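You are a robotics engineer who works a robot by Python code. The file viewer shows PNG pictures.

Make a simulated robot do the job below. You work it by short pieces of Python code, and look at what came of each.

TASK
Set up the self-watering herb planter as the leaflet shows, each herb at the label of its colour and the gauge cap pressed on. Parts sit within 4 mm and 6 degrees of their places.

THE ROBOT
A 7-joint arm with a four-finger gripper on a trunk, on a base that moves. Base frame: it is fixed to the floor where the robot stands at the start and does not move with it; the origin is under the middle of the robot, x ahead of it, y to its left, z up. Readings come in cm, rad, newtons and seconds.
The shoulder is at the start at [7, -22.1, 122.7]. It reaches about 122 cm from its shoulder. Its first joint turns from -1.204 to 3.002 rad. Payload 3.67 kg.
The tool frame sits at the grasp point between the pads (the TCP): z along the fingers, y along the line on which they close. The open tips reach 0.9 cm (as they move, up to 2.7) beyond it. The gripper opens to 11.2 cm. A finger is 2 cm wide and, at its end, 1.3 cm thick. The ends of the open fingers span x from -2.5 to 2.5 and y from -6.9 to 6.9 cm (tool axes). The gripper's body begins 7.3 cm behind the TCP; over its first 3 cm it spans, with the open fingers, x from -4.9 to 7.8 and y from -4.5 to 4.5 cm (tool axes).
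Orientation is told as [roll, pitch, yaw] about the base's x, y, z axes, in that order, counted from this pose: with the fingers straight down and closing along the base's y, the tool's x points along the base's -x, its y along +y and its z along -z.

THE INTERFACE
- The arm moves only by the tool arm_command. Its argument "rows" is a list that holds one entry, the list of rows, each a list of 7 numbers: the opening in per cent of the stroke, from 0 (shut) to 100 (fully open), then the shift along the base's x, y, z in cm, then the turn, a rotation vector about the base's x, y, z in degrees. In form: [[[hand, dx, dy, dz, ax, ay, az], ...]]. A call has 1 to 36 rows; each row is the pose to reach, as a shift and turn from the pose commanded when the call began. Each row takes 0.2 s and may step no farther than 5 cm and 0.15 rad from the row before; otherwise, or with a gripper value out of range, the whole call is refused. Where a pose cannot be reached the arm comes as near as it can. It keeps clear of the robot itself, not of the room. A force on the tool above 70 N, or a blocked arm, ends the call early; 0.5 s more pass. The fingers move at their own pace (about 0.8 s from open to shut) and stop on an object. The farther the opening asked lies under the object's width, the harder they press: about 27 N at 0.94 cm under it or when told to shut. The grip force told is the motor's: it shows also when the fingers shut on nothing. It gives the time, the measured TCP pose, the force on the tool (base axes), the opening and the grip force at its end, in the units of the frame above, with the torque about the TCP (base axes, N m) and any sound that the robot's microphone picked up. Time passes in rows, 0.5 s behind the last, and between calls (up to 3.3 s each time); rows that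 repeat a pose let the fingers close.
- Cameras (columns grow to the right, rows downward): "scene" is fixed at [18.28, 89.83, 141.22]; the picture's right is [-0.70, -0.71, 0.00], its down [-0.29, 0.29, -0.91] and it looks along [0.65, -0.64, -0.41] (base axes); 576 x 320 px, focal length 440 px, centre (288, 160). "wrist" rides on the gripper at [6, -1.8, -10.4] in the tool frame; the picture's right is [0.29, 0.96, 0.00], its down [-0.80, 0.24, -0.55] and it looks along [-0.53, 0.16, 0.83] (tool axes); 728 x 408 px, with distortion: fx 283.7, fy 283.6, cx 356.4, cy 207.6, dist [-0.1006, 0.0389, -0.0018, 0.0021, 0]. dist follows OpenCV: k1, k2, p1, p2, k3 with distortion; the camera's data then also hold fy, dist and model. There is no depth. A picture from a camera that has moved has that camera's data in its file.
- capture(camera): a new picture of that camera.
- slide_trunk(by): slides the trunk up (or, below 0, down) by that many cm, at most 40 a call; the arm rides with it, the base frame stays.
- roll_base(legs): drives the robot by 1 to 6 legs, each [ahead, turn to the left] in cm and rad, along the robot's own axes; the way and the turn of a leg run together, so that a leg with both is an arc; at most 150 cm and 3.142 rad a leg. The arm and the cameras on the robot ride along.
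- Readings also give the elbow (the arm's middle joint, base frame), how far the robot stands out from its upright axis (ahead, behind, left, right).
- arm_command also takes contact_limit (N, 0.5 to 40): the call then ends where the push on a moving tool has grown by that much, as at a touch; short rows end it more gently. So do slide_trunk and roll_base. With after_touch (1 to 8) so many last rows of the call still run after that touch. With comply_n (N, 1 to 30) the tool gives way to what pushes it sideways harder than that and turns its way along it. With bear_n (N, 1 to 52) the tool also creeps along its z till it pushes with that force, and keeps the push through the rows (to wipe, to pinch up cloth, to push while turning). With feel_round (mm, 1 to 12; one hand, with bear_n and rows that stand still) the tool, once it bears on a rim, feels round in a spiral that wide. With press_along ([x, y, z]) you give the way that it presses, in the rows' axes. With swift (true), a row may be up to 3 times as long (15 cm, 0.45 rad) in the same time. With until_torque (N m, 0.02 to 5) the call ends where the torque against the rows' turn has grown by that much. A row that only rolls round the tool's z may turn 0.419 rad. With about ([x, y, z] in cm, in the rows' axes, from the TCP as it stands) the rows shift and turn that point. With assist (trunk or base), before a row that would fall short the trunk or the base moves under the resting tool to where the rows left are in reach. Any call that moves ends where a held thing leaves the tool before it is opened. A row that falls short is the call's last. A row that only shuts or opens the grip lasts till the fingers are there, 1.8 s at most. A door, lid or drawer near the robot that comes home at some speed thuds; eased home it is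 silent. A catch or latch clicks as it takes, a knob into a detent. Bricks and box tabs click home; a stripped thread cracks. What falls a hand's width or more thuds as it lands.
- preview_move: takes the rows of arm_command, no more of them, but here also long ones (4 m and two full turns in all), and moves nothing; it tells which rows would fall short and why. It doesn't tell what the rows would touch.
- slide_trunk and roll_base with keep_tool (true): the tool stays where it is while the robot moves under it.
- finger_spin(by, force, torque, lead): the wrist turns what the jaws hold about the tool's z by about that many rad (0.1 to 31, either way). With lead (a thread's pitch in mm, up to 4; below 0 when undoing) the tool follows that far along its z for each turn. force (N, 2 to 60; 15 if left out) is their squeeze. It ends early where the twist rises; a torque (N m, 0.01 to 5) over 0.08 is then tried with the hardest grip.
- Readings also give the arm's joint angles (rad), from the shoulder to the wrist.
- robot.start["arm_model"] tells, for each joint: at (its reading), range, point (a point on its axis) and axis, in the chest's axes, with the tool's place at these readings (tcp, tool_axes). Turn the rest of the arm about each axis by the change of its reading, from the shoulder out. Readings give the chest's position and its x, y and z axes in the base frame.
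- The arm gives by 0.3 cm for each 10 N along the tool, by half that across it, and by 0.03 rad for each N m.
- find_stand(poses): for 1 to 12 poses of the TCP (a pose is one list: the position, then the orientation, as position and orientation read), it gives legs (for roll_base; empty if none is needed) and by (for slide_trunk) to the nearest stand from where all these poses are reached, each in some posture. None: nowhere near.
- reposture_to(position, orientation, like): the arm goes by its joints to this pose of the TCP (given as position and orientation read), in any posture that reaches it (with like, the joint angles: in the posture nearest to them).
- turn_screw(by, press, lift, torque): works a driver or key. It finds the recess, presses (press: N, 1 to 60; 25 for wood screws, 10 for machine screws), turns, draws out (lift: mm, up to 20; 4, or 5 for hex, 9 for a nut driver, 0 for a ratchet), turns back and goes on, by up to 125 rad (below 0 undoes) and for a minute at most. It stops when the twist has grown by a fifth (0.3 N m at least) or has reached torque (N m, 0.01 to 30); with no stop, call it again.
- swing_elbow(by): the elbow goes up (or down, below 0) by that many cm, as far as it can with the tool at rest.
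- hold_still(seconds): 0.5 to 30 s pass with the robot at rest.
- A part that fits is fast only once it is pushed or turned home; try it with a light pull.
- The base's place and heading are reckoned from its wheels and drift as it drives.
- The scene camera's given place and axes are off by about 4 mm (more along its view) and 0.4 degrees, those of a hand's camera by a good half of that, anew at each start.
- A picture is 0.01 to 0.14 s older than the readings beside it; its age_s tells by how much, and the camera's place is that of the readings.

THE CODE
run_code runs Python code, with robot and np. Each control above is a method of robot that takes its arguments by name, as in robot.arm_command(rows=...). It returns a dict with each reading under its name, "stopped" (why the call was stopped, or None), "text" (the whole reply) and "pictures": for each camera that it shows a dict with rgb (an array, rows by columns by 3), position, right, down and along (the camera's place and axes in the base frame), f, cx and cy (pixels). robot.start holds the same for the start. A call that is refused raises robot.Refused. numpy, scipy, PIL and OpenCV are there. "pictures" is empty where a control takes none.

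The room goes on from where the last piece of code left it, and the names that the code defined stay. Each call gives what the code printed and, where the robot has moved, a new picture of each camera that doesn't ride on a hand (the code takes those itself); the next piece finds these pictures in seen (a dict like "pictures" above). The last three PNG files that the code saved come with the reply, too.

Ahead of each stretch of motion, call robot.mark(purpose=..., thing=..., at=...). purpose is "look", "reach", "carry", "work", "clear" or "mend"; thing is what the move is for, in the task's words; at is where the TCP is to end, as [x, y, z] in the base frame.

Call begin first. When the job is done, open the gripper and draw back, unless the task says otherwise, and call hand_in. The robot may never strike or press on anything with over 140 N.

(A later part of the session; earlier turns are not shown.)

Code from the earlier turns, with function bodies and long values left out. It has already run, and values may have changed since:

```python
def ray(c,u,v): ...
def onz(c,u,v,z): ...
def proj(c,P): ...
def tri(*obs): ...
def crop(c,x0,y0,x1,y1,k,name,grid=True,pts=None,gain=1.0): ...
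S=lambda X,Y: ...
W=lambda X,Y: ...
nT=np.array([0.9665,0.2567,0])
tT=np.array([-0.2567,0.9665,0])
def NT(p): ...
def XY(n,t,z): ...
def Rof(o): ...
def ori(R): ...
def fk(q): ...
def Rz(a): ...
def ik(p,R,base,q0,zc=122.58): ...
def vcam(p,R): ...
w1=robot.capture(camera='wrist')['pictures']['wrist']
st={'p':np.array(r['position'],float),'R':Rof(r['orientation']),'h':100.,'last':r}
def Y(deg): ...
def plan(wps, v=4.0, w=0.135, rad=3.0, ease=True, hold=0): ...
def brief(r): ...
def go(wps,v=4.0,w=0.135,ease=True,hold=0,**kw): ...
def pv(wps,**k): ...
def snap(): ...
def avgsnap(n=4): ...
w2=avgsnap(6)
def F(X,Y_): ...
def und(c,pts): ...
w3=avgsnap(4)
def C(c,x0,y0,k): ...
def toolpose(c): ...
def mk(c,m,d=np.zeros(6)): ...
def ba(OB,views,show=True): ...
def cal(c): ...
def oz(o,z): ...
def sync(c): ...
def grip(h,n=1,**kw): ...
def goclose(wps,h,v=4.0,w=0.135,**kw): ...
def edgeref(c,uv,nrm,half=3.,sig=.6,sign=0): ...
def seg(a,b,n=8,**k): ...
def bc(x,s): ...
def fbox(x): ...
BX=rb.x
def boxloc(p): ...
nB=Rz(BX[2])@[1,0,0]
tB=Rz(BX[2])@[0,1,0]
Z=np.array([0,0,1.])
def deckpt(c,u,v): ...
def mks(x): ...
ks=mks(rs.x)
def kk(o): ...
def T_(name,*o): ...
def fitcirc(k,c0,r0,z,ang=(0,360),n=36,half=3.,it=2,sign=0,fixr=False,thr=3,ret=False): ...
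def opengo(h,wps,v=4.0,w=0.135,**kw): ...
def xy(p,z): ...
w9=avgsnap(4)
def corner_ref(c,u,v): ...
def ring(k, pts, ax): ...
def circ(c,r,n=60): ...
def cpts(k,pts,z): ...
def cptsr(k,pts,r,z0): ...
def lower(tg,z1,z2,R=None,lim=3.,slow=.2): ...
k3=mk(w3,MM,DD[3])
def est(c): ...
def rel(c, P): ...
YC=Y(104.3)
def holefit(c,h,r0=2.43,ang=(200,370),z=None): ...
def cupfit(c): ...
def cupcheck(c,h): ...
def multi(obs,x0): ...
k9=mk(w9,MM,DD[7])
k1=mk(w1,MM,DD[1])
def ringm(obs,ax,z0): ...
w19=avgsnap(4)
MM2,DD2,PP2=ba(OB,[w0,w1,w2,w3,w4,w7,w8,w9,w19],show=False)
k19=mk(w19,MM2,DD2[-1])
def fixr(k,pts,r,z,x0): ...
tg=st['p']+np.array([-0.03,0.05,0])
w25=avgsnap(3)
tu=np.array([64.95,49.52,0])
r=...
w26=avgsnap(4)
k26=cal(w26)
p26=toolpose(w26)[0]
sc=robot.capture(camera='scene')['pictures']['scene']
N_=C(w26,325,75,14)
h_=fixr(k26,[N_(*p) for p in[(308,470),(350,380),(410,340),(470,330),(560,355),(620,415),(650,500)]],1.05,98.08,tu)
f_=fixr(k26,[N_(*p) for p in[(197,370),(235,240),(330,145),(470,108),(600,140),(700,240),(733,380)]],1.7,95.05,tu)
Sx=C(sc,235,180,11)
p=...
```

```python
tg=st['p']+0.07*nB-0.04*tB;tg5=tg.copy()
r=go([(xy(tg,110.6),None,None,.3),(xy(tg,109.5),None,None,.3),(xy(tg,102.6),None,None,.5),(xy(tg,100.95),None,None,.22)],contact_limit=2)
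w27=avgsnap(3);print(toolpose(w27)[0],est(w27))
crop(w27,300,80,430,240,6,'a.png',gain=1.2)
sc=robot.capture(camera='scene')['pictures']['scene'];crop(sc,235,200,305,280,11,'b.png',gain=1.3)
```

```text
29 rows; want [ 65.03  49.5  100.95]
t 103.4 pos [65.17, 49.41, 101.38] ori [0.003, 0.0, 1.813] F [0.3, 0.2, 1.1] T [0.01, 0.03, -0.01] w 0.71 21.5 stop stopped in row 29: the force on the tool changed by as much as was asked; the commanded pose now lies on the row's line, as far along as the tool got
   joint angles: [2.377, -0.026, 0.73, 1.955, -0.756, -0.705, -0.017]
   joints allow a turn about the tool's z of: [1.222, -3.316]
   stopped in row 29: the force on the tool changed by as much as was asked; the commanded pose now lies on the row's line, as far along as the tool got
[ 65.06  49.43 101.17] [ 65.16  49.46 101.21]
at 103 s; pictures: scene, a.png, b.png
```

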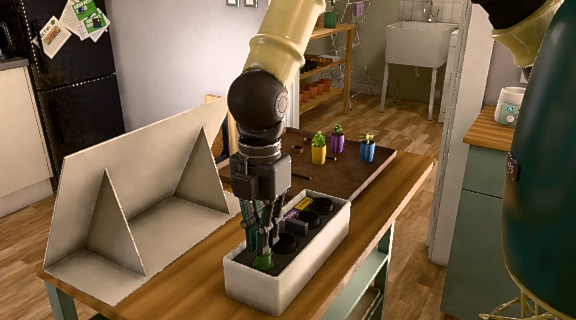

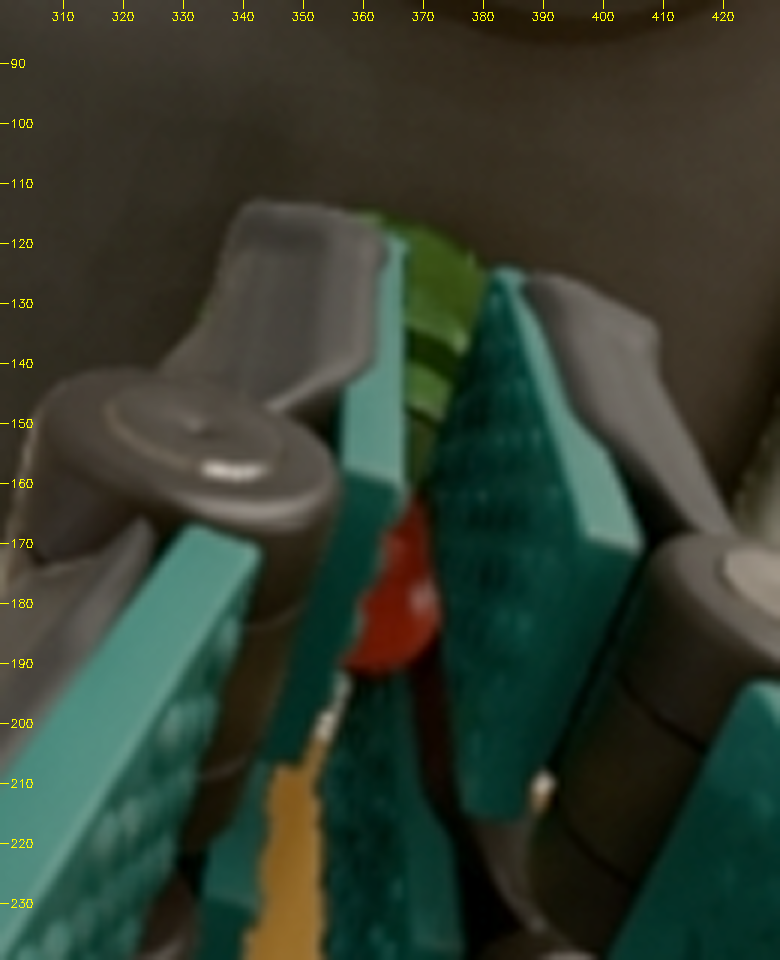

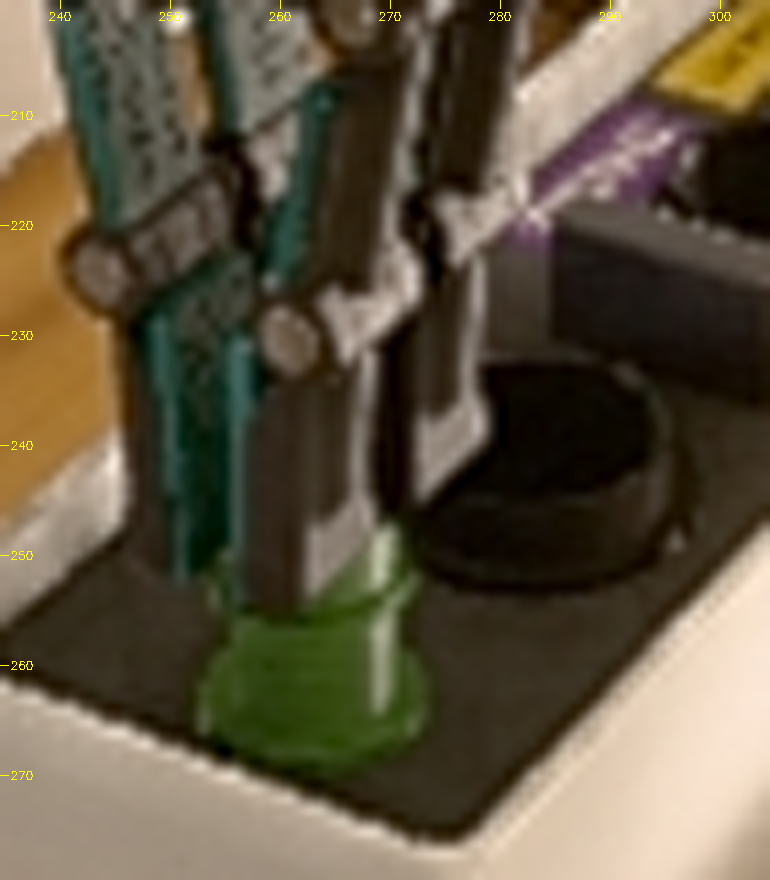

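```python
T_('leaflet top corner',(w3,4.5,166),(w1,44.5,222),(w2,*F(108,453)))
print('base corner',NT(onz(k19,369.5,258,88.4)),NT(onz(k19,290,243,88.4)))
crop(w19,330,190,420,270,10,'a.png',gain=1.4,pts=np.r_[proj(k19,circ(PP2['cap'],1.45)),proj(k19,circ(xy(PP2['cap'],88.55),1.45))])
for z in (89.6,90.2): print('tray rim',NT(onz(k3,255,100,z)),NT(onz(k3,262,100,z)),NT(onz(k3,252,130,z)),NT(onz(k3,258,130,z)))
crop(w1,130,45,195,100,14,'b.png',pts=np.r_[proj(k1,circ(PP2['cap'],1.45)),proj(k1,circ(xy(PP2['cap'],88.55),1.45))])
crop(w9,335,245,390,310,14,'c.png',pts=np.r_[proj(k9,circ(PP2['cap'],1.45)),proj(k9,circ(xy(PP2['cap'],88.55),1.45))])
```

```text
leaflet top corner [ 95.1   29.81 114.55] [ 99.6   4.4 114.6] [0.09, 0.09, 0.03]
base corner [95.6  4.3 88.4] [105.1   4.6  88.4]
tray rim [97.5  0.9 89.6] [97.7  0.  89.6] [93.5  1.  89.6] [93.7  0.3 89.6]
tray rim [97.6  0.7 90.2] [97.8 -0.1 90.2] [93.8  0.9 90.2] [93.9  0.1 90.2]
at 103 s; pictures: a.png, b.png, c.png
```

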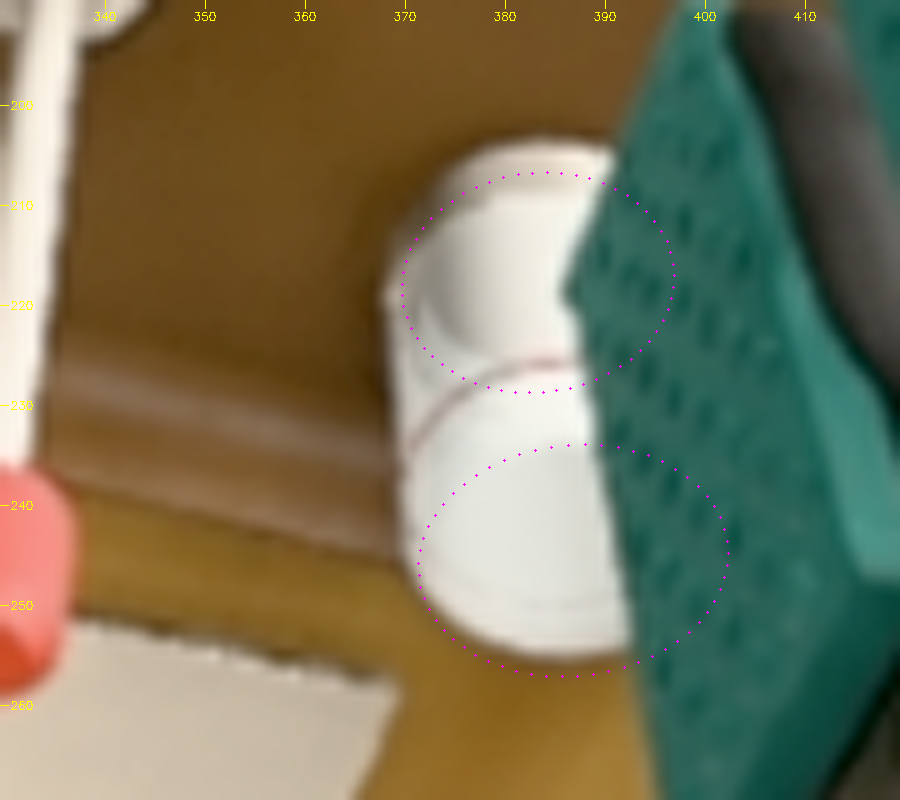

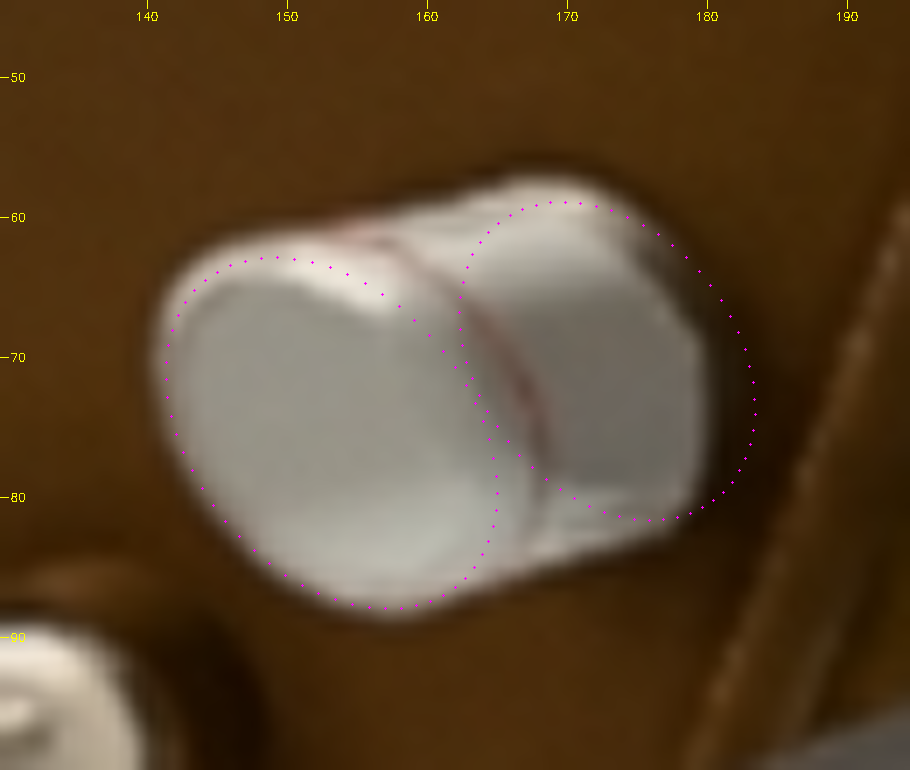

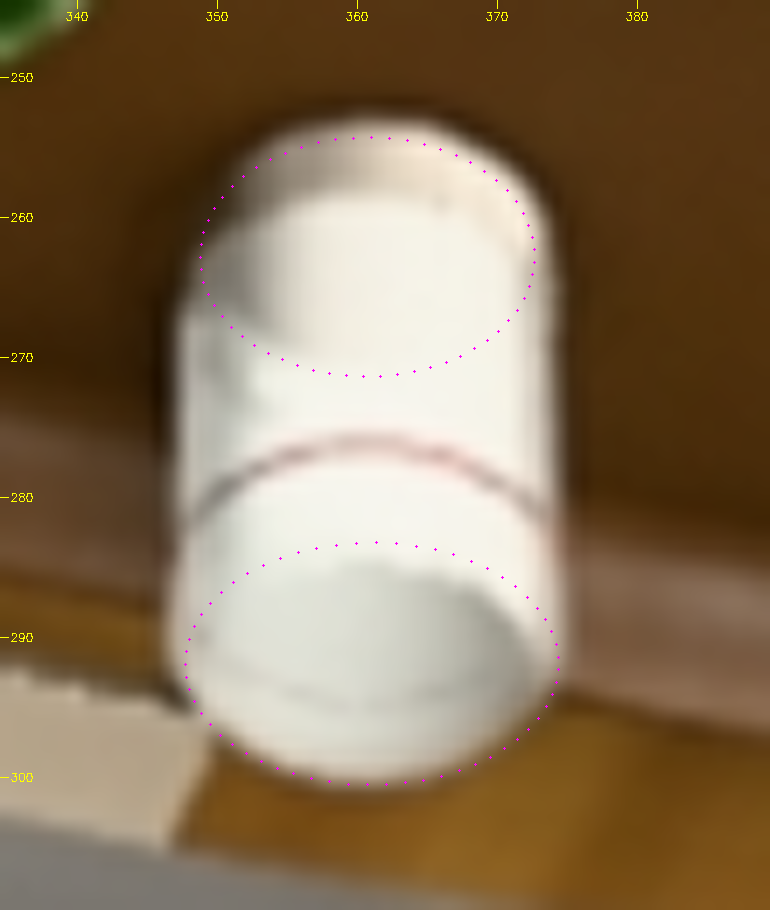

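```python
st['p']=xy(tg5,101.2);st['R']=YC;p=st['p'].copy()
robot.mark(purpose='clear',thing='float',at=list(np.round(p+3.2*Z,2)))
r=opengo(22,[(p+3.2*Z,None,26,2.)])
w28=avgsnap(4);print(toolpose(w28)[0],est(w28))
crop(w28,300,80,420,200,8,'a.png',gain=1.2)
cp=XY(96,-1.95,92.9)
robot.mark(purpose='reach',thing='gauge cap',at=list(np.round(xy(cp,93.4),2)))
r=go([(XY(77,24,105),None,30),(XY(84,1,104),None,42),(XY(92,-2.6,101.5),None,45),(xy(cp,98.5),None,45,2.5)])
w29=avgsnap(4);print(toolpose(w29)[0],est(w29),np.degrees(ori(toolpose(w29)[1])))
crop(w29,300,80,420,200,8,'b.png',gain=.8)
sc=robot.capture(camera='scene')['pictures']['scene'];crop(sc,190,20,330,290,4,'c.png',gain=1.3)
```

```text
5 rows; want [ 65.03  49.5  104.4 ]
t 105.1 pos [64.94, 49.49, 104.56] ori [0.003, 0.0, 1.813] F [0.1, -0.1, -0.1] T [-0.02, 0.0, 0.02] w 2.85 0.2 stop None
   joint angles: [2.412, 0.002, 0.756, 1.951, -0.724, -0.757, -0.042]
   joints allow a turn about the tool's z of: [1.396, -3.316]
[ 65.2   49.54 104.33] [ 65.12  49.56 104.39]
14 rows; want [93.28 22.76 98.5 ]
t 108.3 pos [93.33, 22.78, 98.55] ori [0.002, 0.002, 1.813] F [-0.9, 0.6, -0.3] T [0.0, 0.0, -0.01] w 5.03 0.1 stop None
   joint angles: [2.405, 0.524, 0.337, 1.988, -0.983, -0.757, -0.483]
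   joints allow a turn about the tool's z of: [4.363, -2.618]
[93.42 22.71 98.29] [93.42 22.79 98.36] [  0.07  -0.02 104.09]
at 108 s; pictures: scene, a.png, b.png, c.png
```

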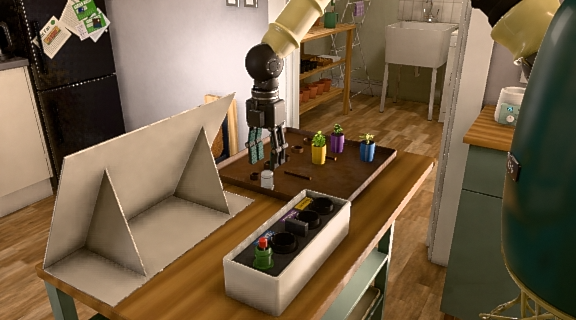

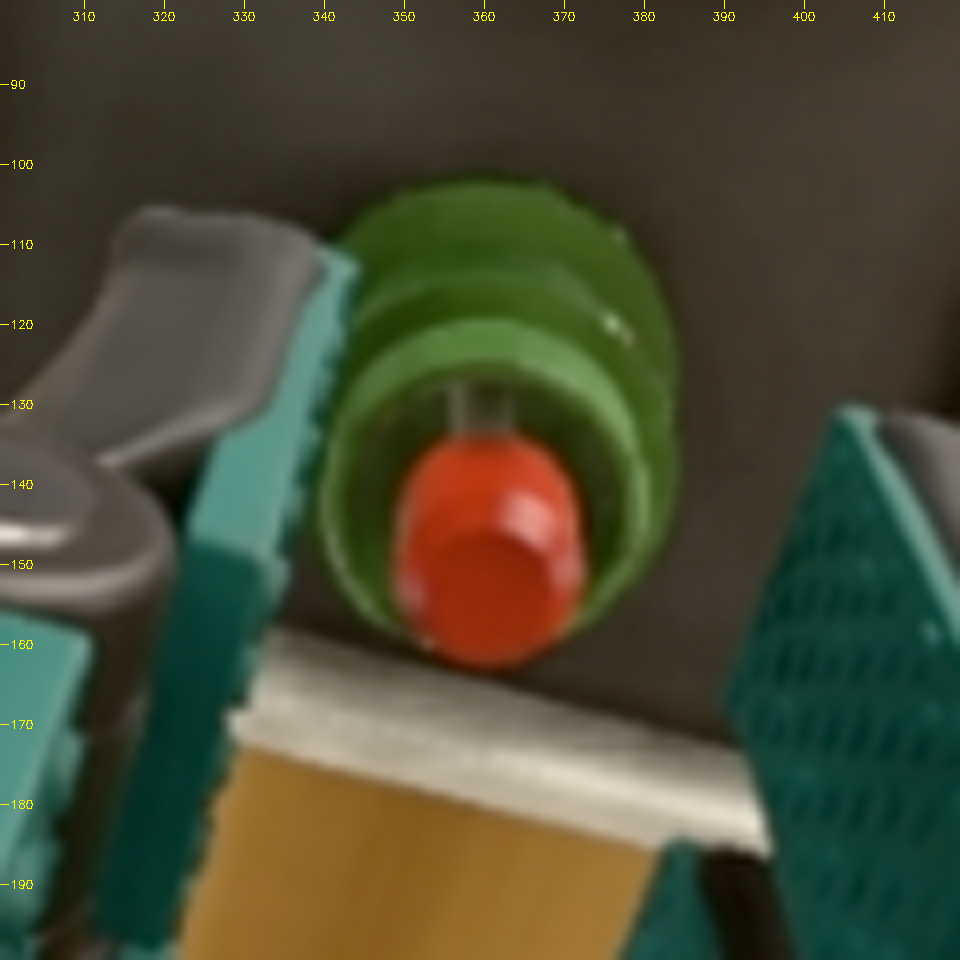

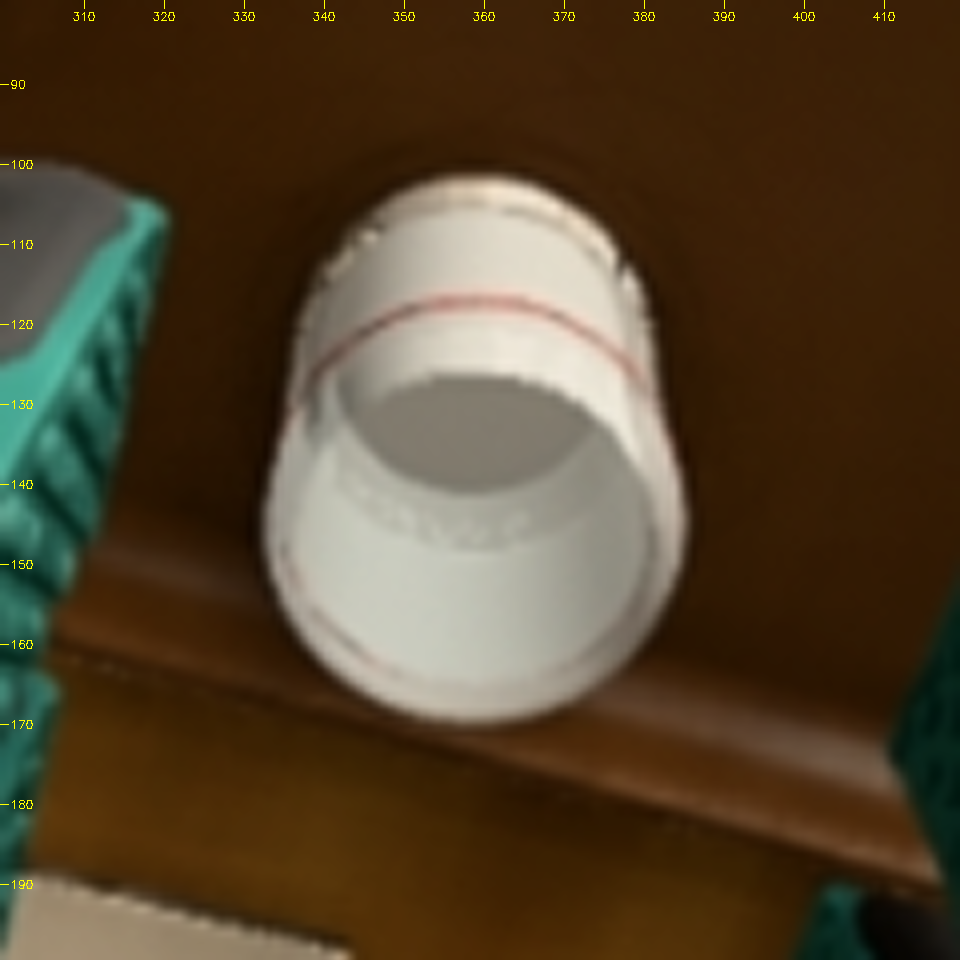

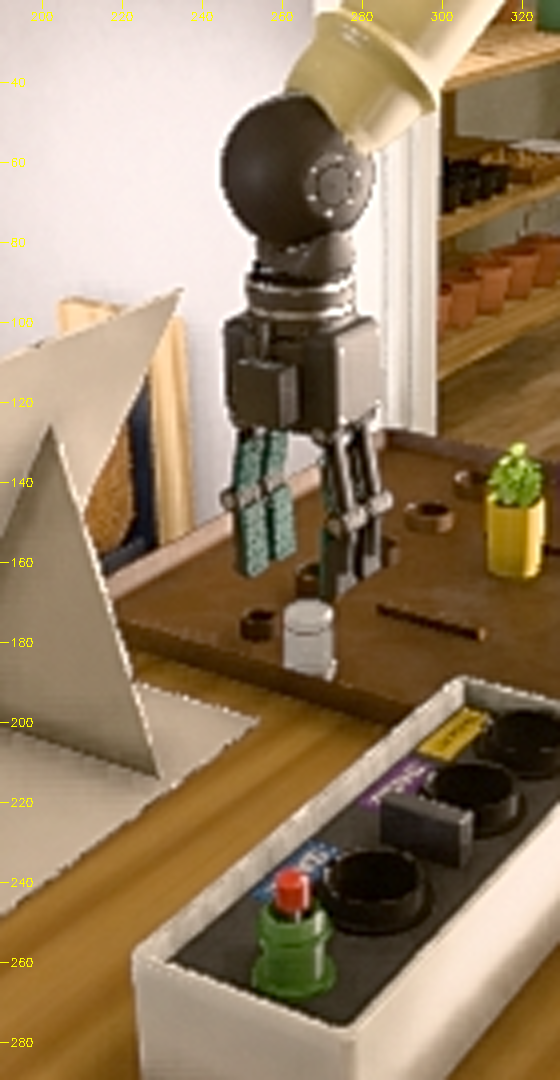

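```python
k29=cal(w29);p29=toolpose(w29)[0];O=C(w29,300,80,8);dzc=p29[2]-est(w29)[2]
top=[O(*p) for p in[(262,525),(285,630),(360,698),(478,728),(590,695),(660,625),(688,515)]]
bot=[O(*p) for p in[(478,172),(400,192),(345,238),(560,192),(610,235)]]
for z in (92.6,92.8): print(cpts(k29,top,z+dzc)-p29)
print(cpts(k29,bot,88.55+dzc)-p29)
print('line',ringm([(k29,O(*p)) for p in[(475,300),(400,315),(325,365),(560,320),(635,375)]],cpts(k29,top,92.7+dzc),91.5))
print('inner bottom',cpts(k29,[O(*p) for p in[(350,420),(400,472),(470,494),(545,475),(595,430)]],88.55+dzc)-p29)
k28=cal(w28);p28=toolpose(w28)[0];P_=C(w28,300,80,8);dz8=p28[2]-est(w28)[2]
a=cpts(k28,[P_(*p) for p in[(318,510),(345,595),(410,645),(575,632),(635,560),(650,490)]],98.08+dz8);print('tube',a-p28)
b=cpts(k28,[P_(*p) for p in[(392,575),(420,643),(488,668),(560,640),(587,572)]],99.55+dz8);print('head',b-p28)
c=cpts(k28,[P_(*p) for p in[(345,240),(410,195),(490,180),(580,205),(650,275),(680,370)]],95.05+dz8);print('flange',c-p28)
```

```text
[93.39 22.78  1.58] [ 20.4  -22.12  92.53] [-0.02  0.03 -0.   -0.01 -0.    0.    0.01]
[-0.03  0.07 -5.76]
[93.43 22.71  1.56] [ 20.42 -22.2   92.73] [-0.02  0.03 -0.   -0.01 -0.    0.    0.01]
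[ 0.01 -0.   -5.56]
[93.46 22.55  1.48] [ 20.4  -22.36  88.48] [-0. -0.  0.  0. -0.]
[ 0.04 -0.16 -9.81]
[93.41 22.74  1.57] [ 20.41 -22.16  92.63] [-0.02  0.03 -0.   -0.01 -0.    0.    0.01]
line (array([ 1.54, 91.96]), array([ 0.01, -0.  , -0.01, -0.  ,  0.01]))
[93.4  22.69  1.27] [ 20.38 -22.21  88.48] [ 0.   -0.    0.01 -0.    0.  ]
inner bottom [-0.02 -0.03 -9.81]
[65.1  49.55  1.26] [-0.39 10.81 98.03] [-0.01  0.01  0.   -0.   -0.01  0.01]
tube [-0.09  0.01 -6.31]
[65.09 49.51  0.69] [-0.42 10.77 99.5 ] [-0.  0. -0.  0.  0.]
head [-0.11 -0.04 -4.84]
[65.08 49.51  1.7 ] [-0.43 10.78 95.  ] [-0.01  0.01  0.01  0.   -0.02  0.01]
flange [-0.12 -0.03 -9.34]
at 108 s; pictures: none, as the robot has not moved
```

```python
tg=st['p']+np.array([0.0,0.0,0])
r=go([(xy(tg,95.5),None,41),(xy(tg,93.45),None,38,1.5)],v=2.)
if not r['stopped'] and abs(r['ft_force'][2])<3: r=grip(0)
w30=avgsnap(3);print(toolpose(w30)[0],est(w30))
crop(w30,300,80,430,240,7,'a.png',gain=.8)
```

```text
5 rows; want [93.28 22.76 93.45]
t 109.5 pos [93.11, 22.86, 93.57] ori [0.003, 0.002, 1.813] F [-0.5, 0.5, 0.8] T [-0.01, -0.02, -0.02] w 4.29 0.1 stop None
   joint angles: [2.328, 0.497, 0.316, 1.979, -1.028, -0.679, -0.449]
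   joints allow a turn about the tool's z of: [4.887, -2.618]
t 110.1 pos [93.13, 22.88, 93.54] ori [0.003, 0.0, 1.813] F [0.8, 0.7, -0.3] T [0.02, -0.02, -0.01] w 2.89 26.7 stop None
   mean force: [0.02, -0.04, 0.32]
   joint angles: [2.328, 0.497, 0.318, 1.979, -1.028, -0.677, -0.449]
   joints allow a turn about the tool's z of: [4.887, -2.618]
[93.28 22.81 93.28] [93.26 22.88 93.35]
at 110 s; pictures: scene, a.png
```

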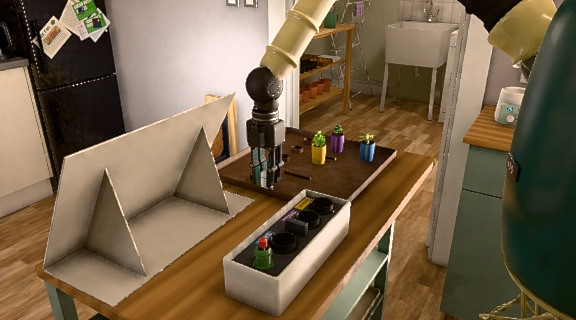

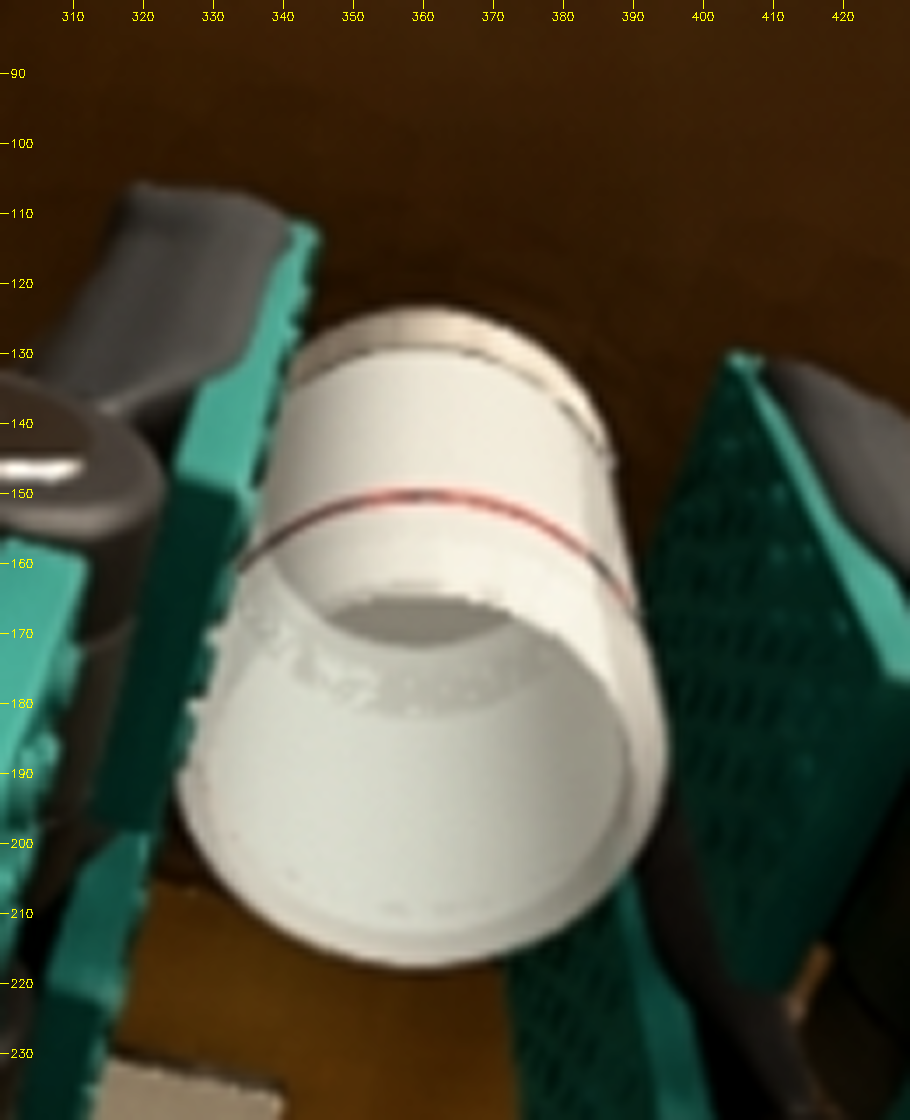

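```python
p=st['p'].copy();tu=np.array([64.95,49.5,0])
robot.mark(purpose='carry',thing='gauge cap',at=list(np.round(xy(tu,102.8),2)))
r=go([(p+3*Z,None,None,2.),(XY(92,-2.5,101),None,None,3.),(XY(84,2,105.5),None),(xy(tu-3*tB+1*nB,107),None),(xy(tu,105.2),None,None,2.)])
w31=avgsnap(4);k31=cal(w31);p31=toolpose(w31)[0];print(p31,est(w31),np.degrees(ori(toolpose(w31)[1])))
crop(w31,315,80,405,200,10,'a.png',gain=1.0)
sc=robot.capture(camera='scene')['pictures']['scene'];crop(sc,235,190,305,280,11,'b.png')
```

```text
17 rows; want [ 64.95  49.5  105.2 ]
t 114.0 pos [65.0, 49.48, 105.26] ori [0.003, 0.0, 1.813] F [-0.2, -0.1, 0.1] T [0.03, -0.03, 0.03] w 2.89 26.4 stop None
   joint angles: [2.429, 0.0, 0.756, 1.951, -0.7, -0.761, -0.058]
   joints allow a turn about the tool's z of: [1.396, -3.316]
[ 65.    49.47 105.11] [ 65.05  49.52 105.12] [  0.06  -0.05 104.  ]
at 114 s; pictures: scene, a.png, b.png
```

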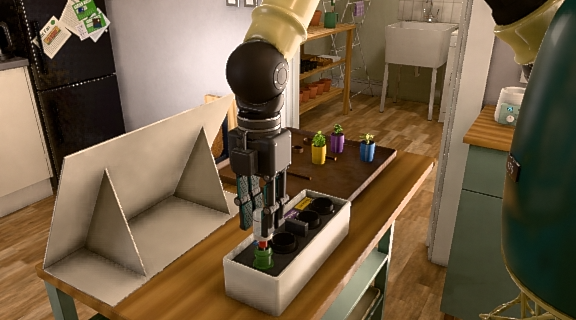

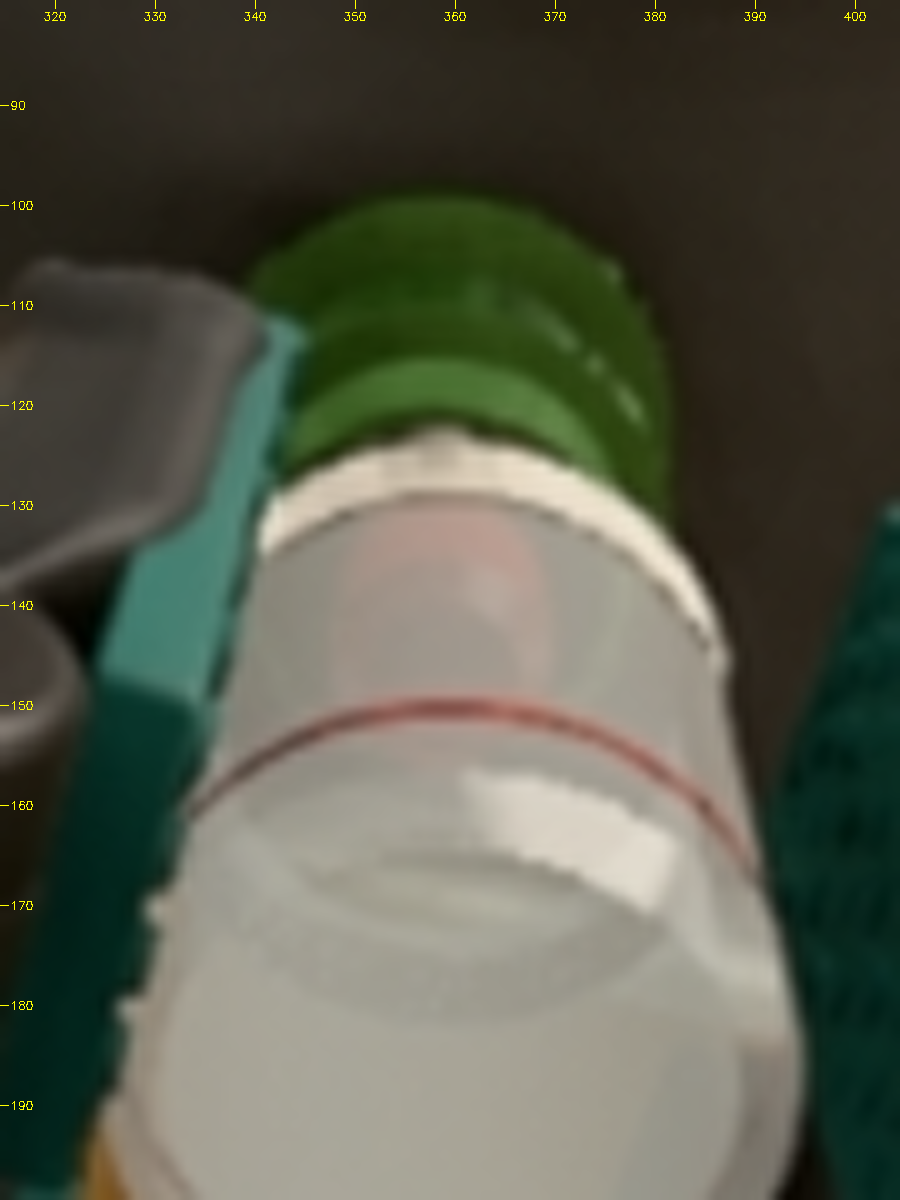

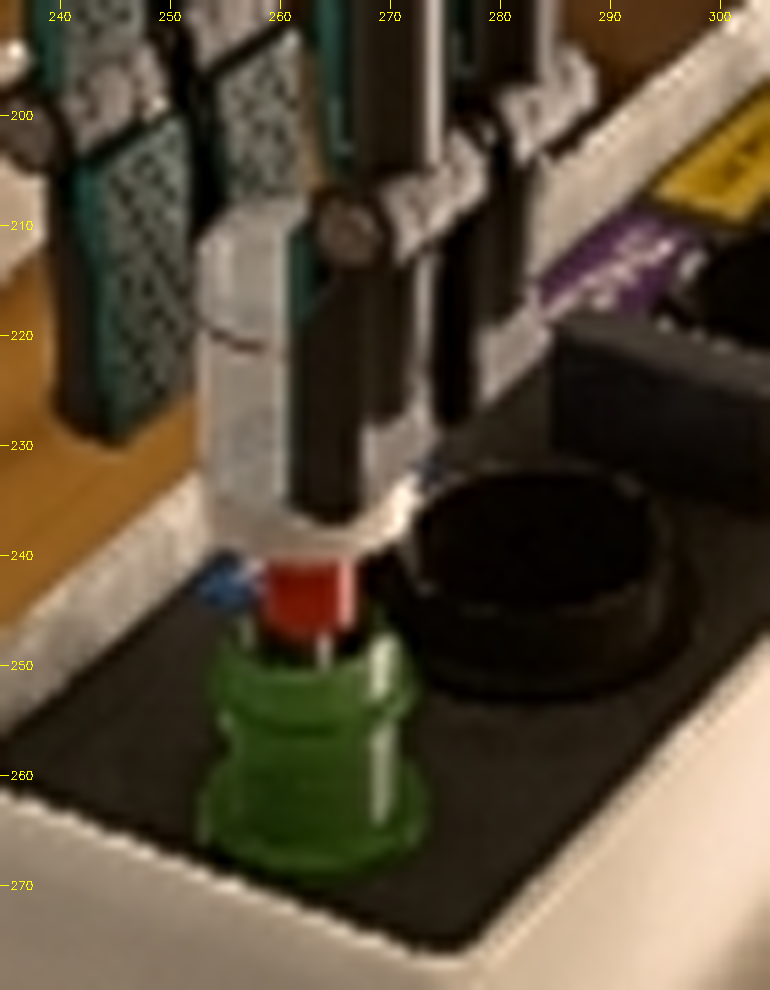

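```python
U_=C(w31,315,80,10);dz=p31[2]-est(w31)[2]
f_=fixr(k31,[U_(*p) for p in[(245,290),(330,218),(440,193),(540,215),(625,290),(672,400)]],1.7,95.05+dz,tu);print(f_,f_[0]-p31)
n_=fixr(k31,[U_(*p) for p in[(295,420),(360,373),(440,357),(520,372),(585,420)]],1.22,97.3+dz,tu);print(n_,n_[0]-p31)
k30=cal(w30);p30,R30=toolpose(w30);V_=C(w30,300,80,7)
cb=cpts(k30,[V_(*p) for p in[(295,375),(350,325),(425,305),(500,325),(570,378),(605,435)]],p30[2]-4.8);print('cap bottom',cb-p30)
ci=cpts(k30,[V_(*p) for p in[(272,560),(330,620),(415,648),(505,622)]],p30[2]-4.8);print('cap bottom inner',ci-p30)
ctp=cpts(k30,[V_(*p) for p in[(178,790),(225,890),(310,945),(420,968),(530,940),(620,870),(669,755)]],p30[2]-.65);print('cap top',ctp-p30)
b_=fixr(k31,[U_(*p) for p in[(275,490),(350,450),(440,435),(540,450),(630,500),(700,590)]],1.5,p31[2]-4.8,tu);print(b_,b_[0]-p31)
```

```text
(array([65.04, 49.48, 95.03]), array([-0.  ,  0.  ,  0.  ,  0.01, -0.02,  0.01])) [  0.04   0.   -10.07]
(array([65.02, 49.48, 97.28]), array([ 0.01, -0.  , -0.01,  0.  ,  0.01])) [ 0.02  0.01 -7.82]
[93.27 22.57  1.4 ] [ 20.23 -22.3   88.48] [-0.02  0.02  0.03 -0.03 -0.03  0.03]
cap bottom [-0.01 -0.24 -4.8 ]
[93.26 22.77  1.29] [ 20.27 -22.1   88.48] [ 0.01 -0.02  0.01 -0.01]
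cap bottom inner [-0.02 -0.04 -4.8 ]
[93.28 22.82  1.55] [ 20.3  -22.05  92.63] [-0.02  0.02  0.    0.02 -0.02 -0.02  0.02]
cap top [-0.    0.02 -0.65]
(array([ 65.06,  49.34, 100.31]), array([ 0.01,  0.  , -0.01, -0.01, -0.  ,  0.02])) [ 0.06 -0.13 -4.8 ]
at 114 s; pictures: none, as the robot has not moved
```

```python
tg=st['p']+np.array([0.03,0.04,0]);tg6=tg.copy()
r=go([(xy(tg,104.6),None,None,.4),(xy(tg,103.4),None,None,.4),(xy(tg,101.9),None,None,.15)],contact_limit=4)
w32=avgsnap(3);print(toolpose(w32)[0],est(w32))
crop(w32,315,90,405,230,8,'a.png',gain=1.0)
sc=robot.capture(camera='scene')['pictures']['scene'];crop(sc,235,200,305,280,11,'b.png')
```

```text
17 rows; want [ 64.98  49.54 101.9 ]
t 117.7 pos [65.09, 49.55, 102.39] ori [0.003, 0.0, 1.813] F [0.0, 0.5, 0.2] T [-0.02, 0.0, 0.0] w 2.89 27.0 stop stopped in row 16: the force on the tool changed by as much as was asked; the commanded pose now lies on the row's line, as far along as the tool got
   joint angles: [2.395, -0.026, 0.731, 1.951, -0.726, -0.716, -0.04]
   joints allow a turn about the tool's z of: [1.222, -3.316]
   stopped in row 16: the force on the tool changed by as much as was asked; the commanded pose now lies on the row's line, as far along as the tool got
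[ 65.1   49.6  102.17] [ 65.14  49.62 102.22]
at 118 s; pictures: scene, a.png, b.png
```

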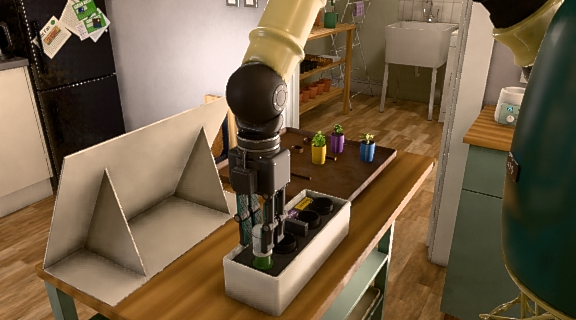

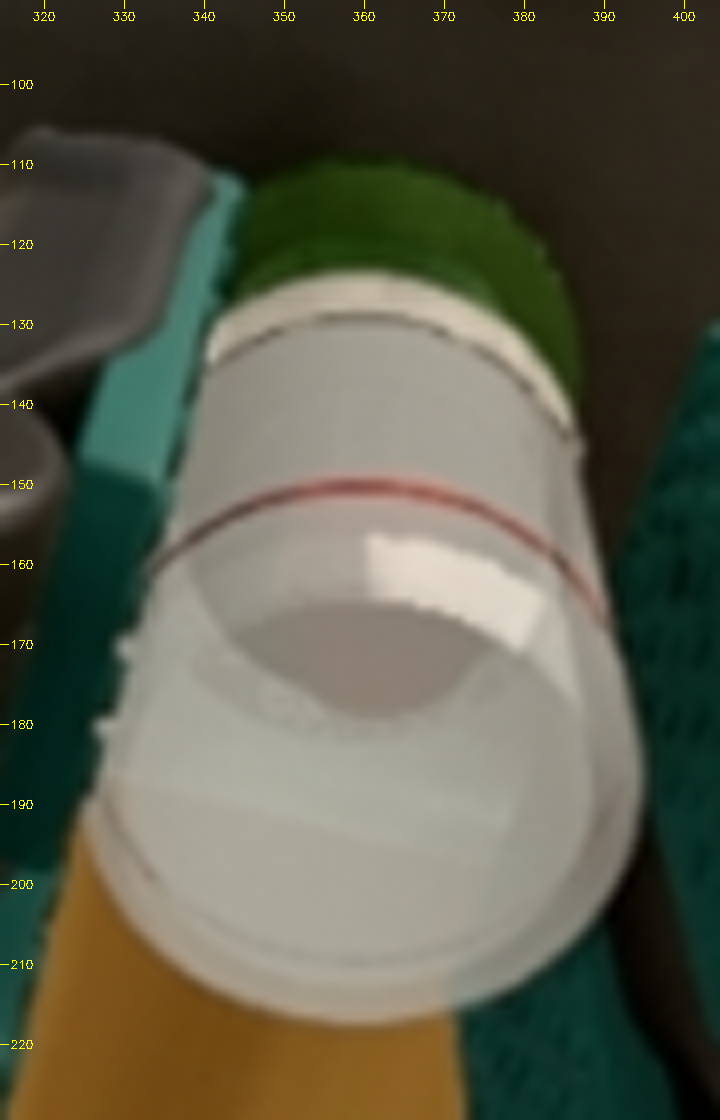

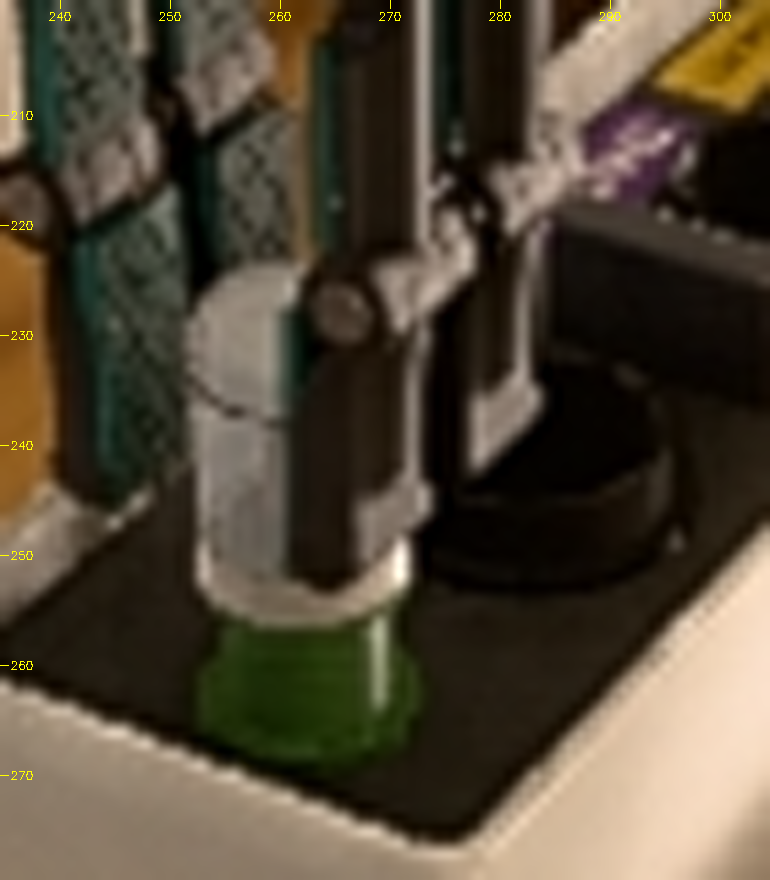

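```python
st['p']=xy(tg6,102.25);st['R']=YC
robot.mark(purpose='work',thing='gauge cap',at=list(np.round(xy(tg6,102.0),2)))
r=robot.arm_command(rows=[[[0,0,0,0,0,0,0]]*6],bear_n=25);st['last']=r;print(r['text'])
w33=avgsnap(3);print(toolpose(w33)[0],est(w33))
crop(w33,315,90,405,230,8,'a.png',gain=1.0)
sc=robot.capture(camera='scene')['pictures']['scene'];crop(sc,235,200,305,280,11,'b.png')
```

```text
clock: 119.0
position: [65.01, 49.49, 102.25]
orientation: [0.0, 0.0, 1.813]
ft_force: [-0.6, -2.1, 25.3]
mean force: [0.02, -1.0, 20.14]
wrist_torque: [-0.14, 0.0, -0.01]
gripper_width: 2.89
gripper_force: 26.6
joint angles: [2.395, -0.03, 0.728, 1.95, -0.726, -0.714, -0.04]
elbow: [69.62, 16.36, 158.98]
joints allow a turn about the tool's z of: [1.222, -3.316]
trunk travel left (down, up): [-67.4, 16.6]
robot x, y, heading: [22.86, 7.02, 0.59]
stands out: [65.1, 28.0, 30.0, 30.0]
chest position: [22.57, 6.63, 122.51]
chest axes: [[0.8309, 0.5564, 0.0012], [-0.5564, 0.8309, 0.0005], [-0.0007, -0.0011, 1.0]]
heard: snap
[ 65.02  49.59 102.1 ] [ 65.07  49.58 102.12]
at 119 s; pictures: scene, a.png, b.png
```

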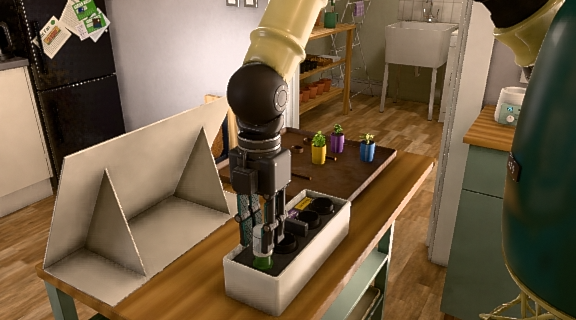

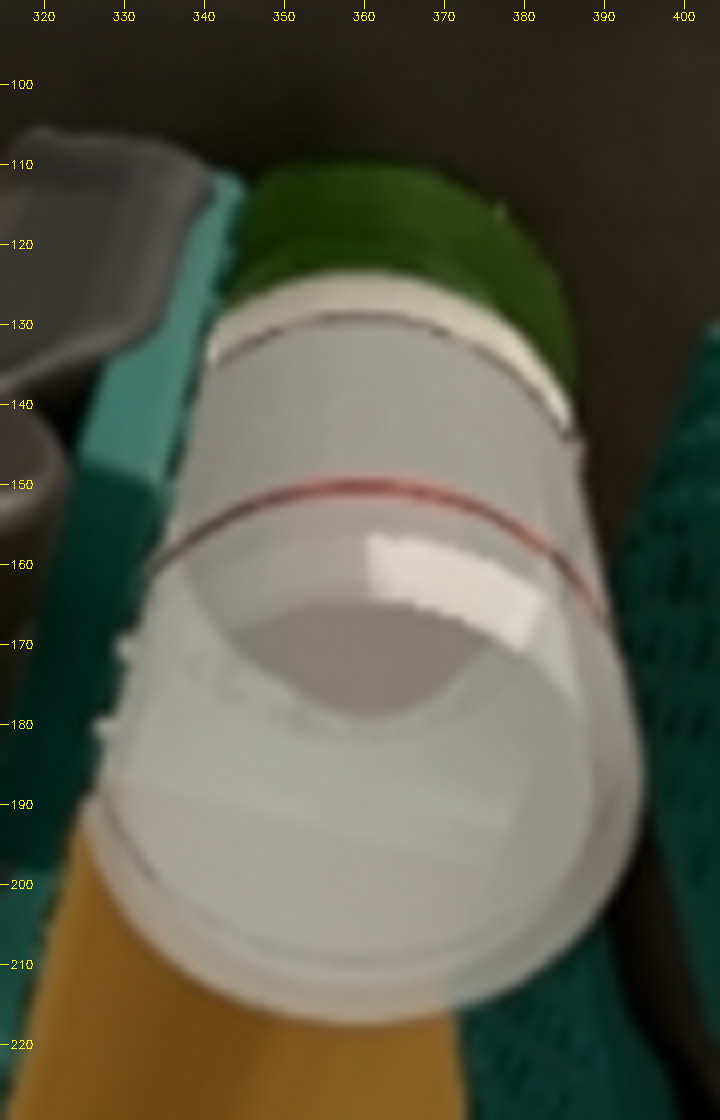

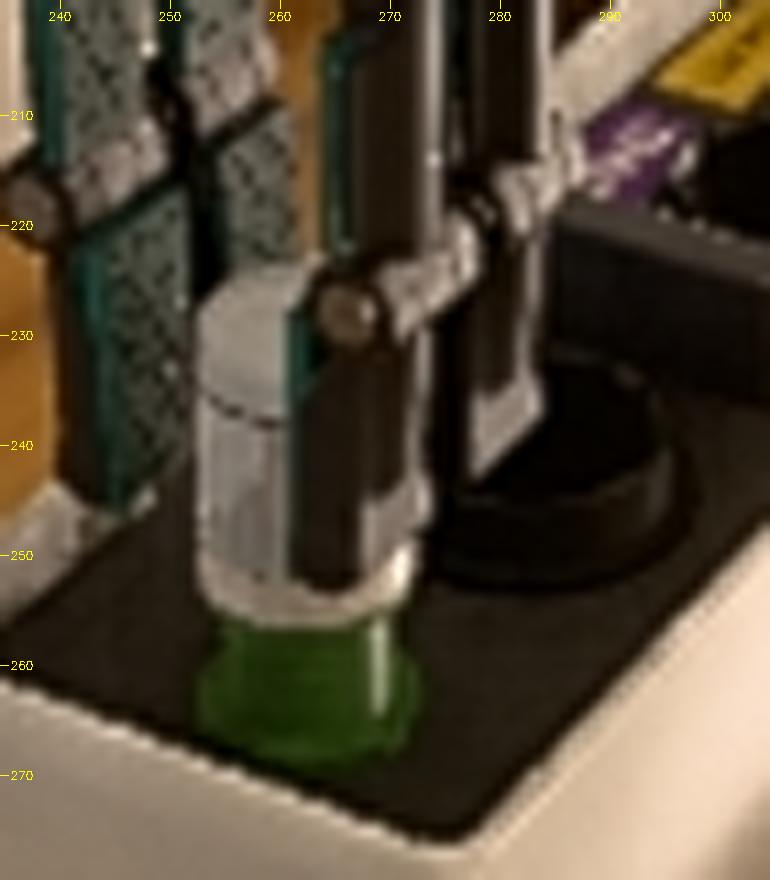

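```python
robot.mark(purpose='clear',thing='gauge cap',at=list(np.round(xy(tg6,105.5),2)))
rows=[[0,0,0,.35,0,0,0],[0,0,0,.68,0,0,0],[42,0,0,.68,0,0,0],[42,0,0,1.3,0,0,0],[42,0,0,2.7,0,0,0],[42,0,0,4.1,0,0,0],[42,0,0,4.7,0,0,0]]
r=robot.arm_command(rows=[rows]);st['last']=r;st['h']=42;brief(r)
w34=avgsnap(3);e=est(w34);print(toolpose(w34)[0],e)
st['p']=xy(.5*(e+tg6),e[2]+.05);st['R']=YC
crop(w34,200,0,540,260,4,'a.png',gain=1.2)
bl3=np.array([86.03,-9.81,94.05])
robot.mark(purpose='reach',thing='blue sage pot',at=list(np.round(xy(bl3,95.6),2)))
r=go([(XY(76,20,107),None,45),(XY(80,-24,106),None,62),(xy(bl3,103),None,64,3.)])
w35=avgsnap(4);k35=cal(w35);p35=toolpose(w35)[0];print(p35,est(w35),np.degrees(ori(toolpose(w35)[1])))
crop(w35,270,70,450,220,7,'b.png',gain=1.2,pts=proj(k35,circ(bl3,1.97)))
```

```text
t 121.0 pos [65.18, 49.51, 105.87] ori [0.002, 0.0, 1.813] F [0.5, 0.4, 0.6] T [0.01, 0.03, 0.01] w 4.66 0.0 stop None
   joint angles: [2.436, 0.002, 0.757, 1.944, -0.691, -0.771, -0.066]
   joints allow a turn about the tool's z of: [1.396, -3.316]
[ 65.1   49.59 105.77] [ 65.19  49.59 105.76]
19 rows; want [ 86.03  -9.81 103.  ]
t 126.3 pos [85.94, -9.93, 103.19] ori [-0.003, -0.001, 1.821] F [0.2, 0.1, -0.5] T [0.03, -0.01, 0.0] w 7.11 0.1 stop None
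   joint angles: [2.964, 0.487, -0.506, 2.354, -0.742, -0.489, -1.169]
   joints allow a turn about the tool's z of: [5.934, -1.745]
[ 85.99  -9.81 103.11] [ 86.02  -9.83 103.09] [ -0.08   0.06 104.46]
at 126 s; pictures: scene, a.png, b.png
```

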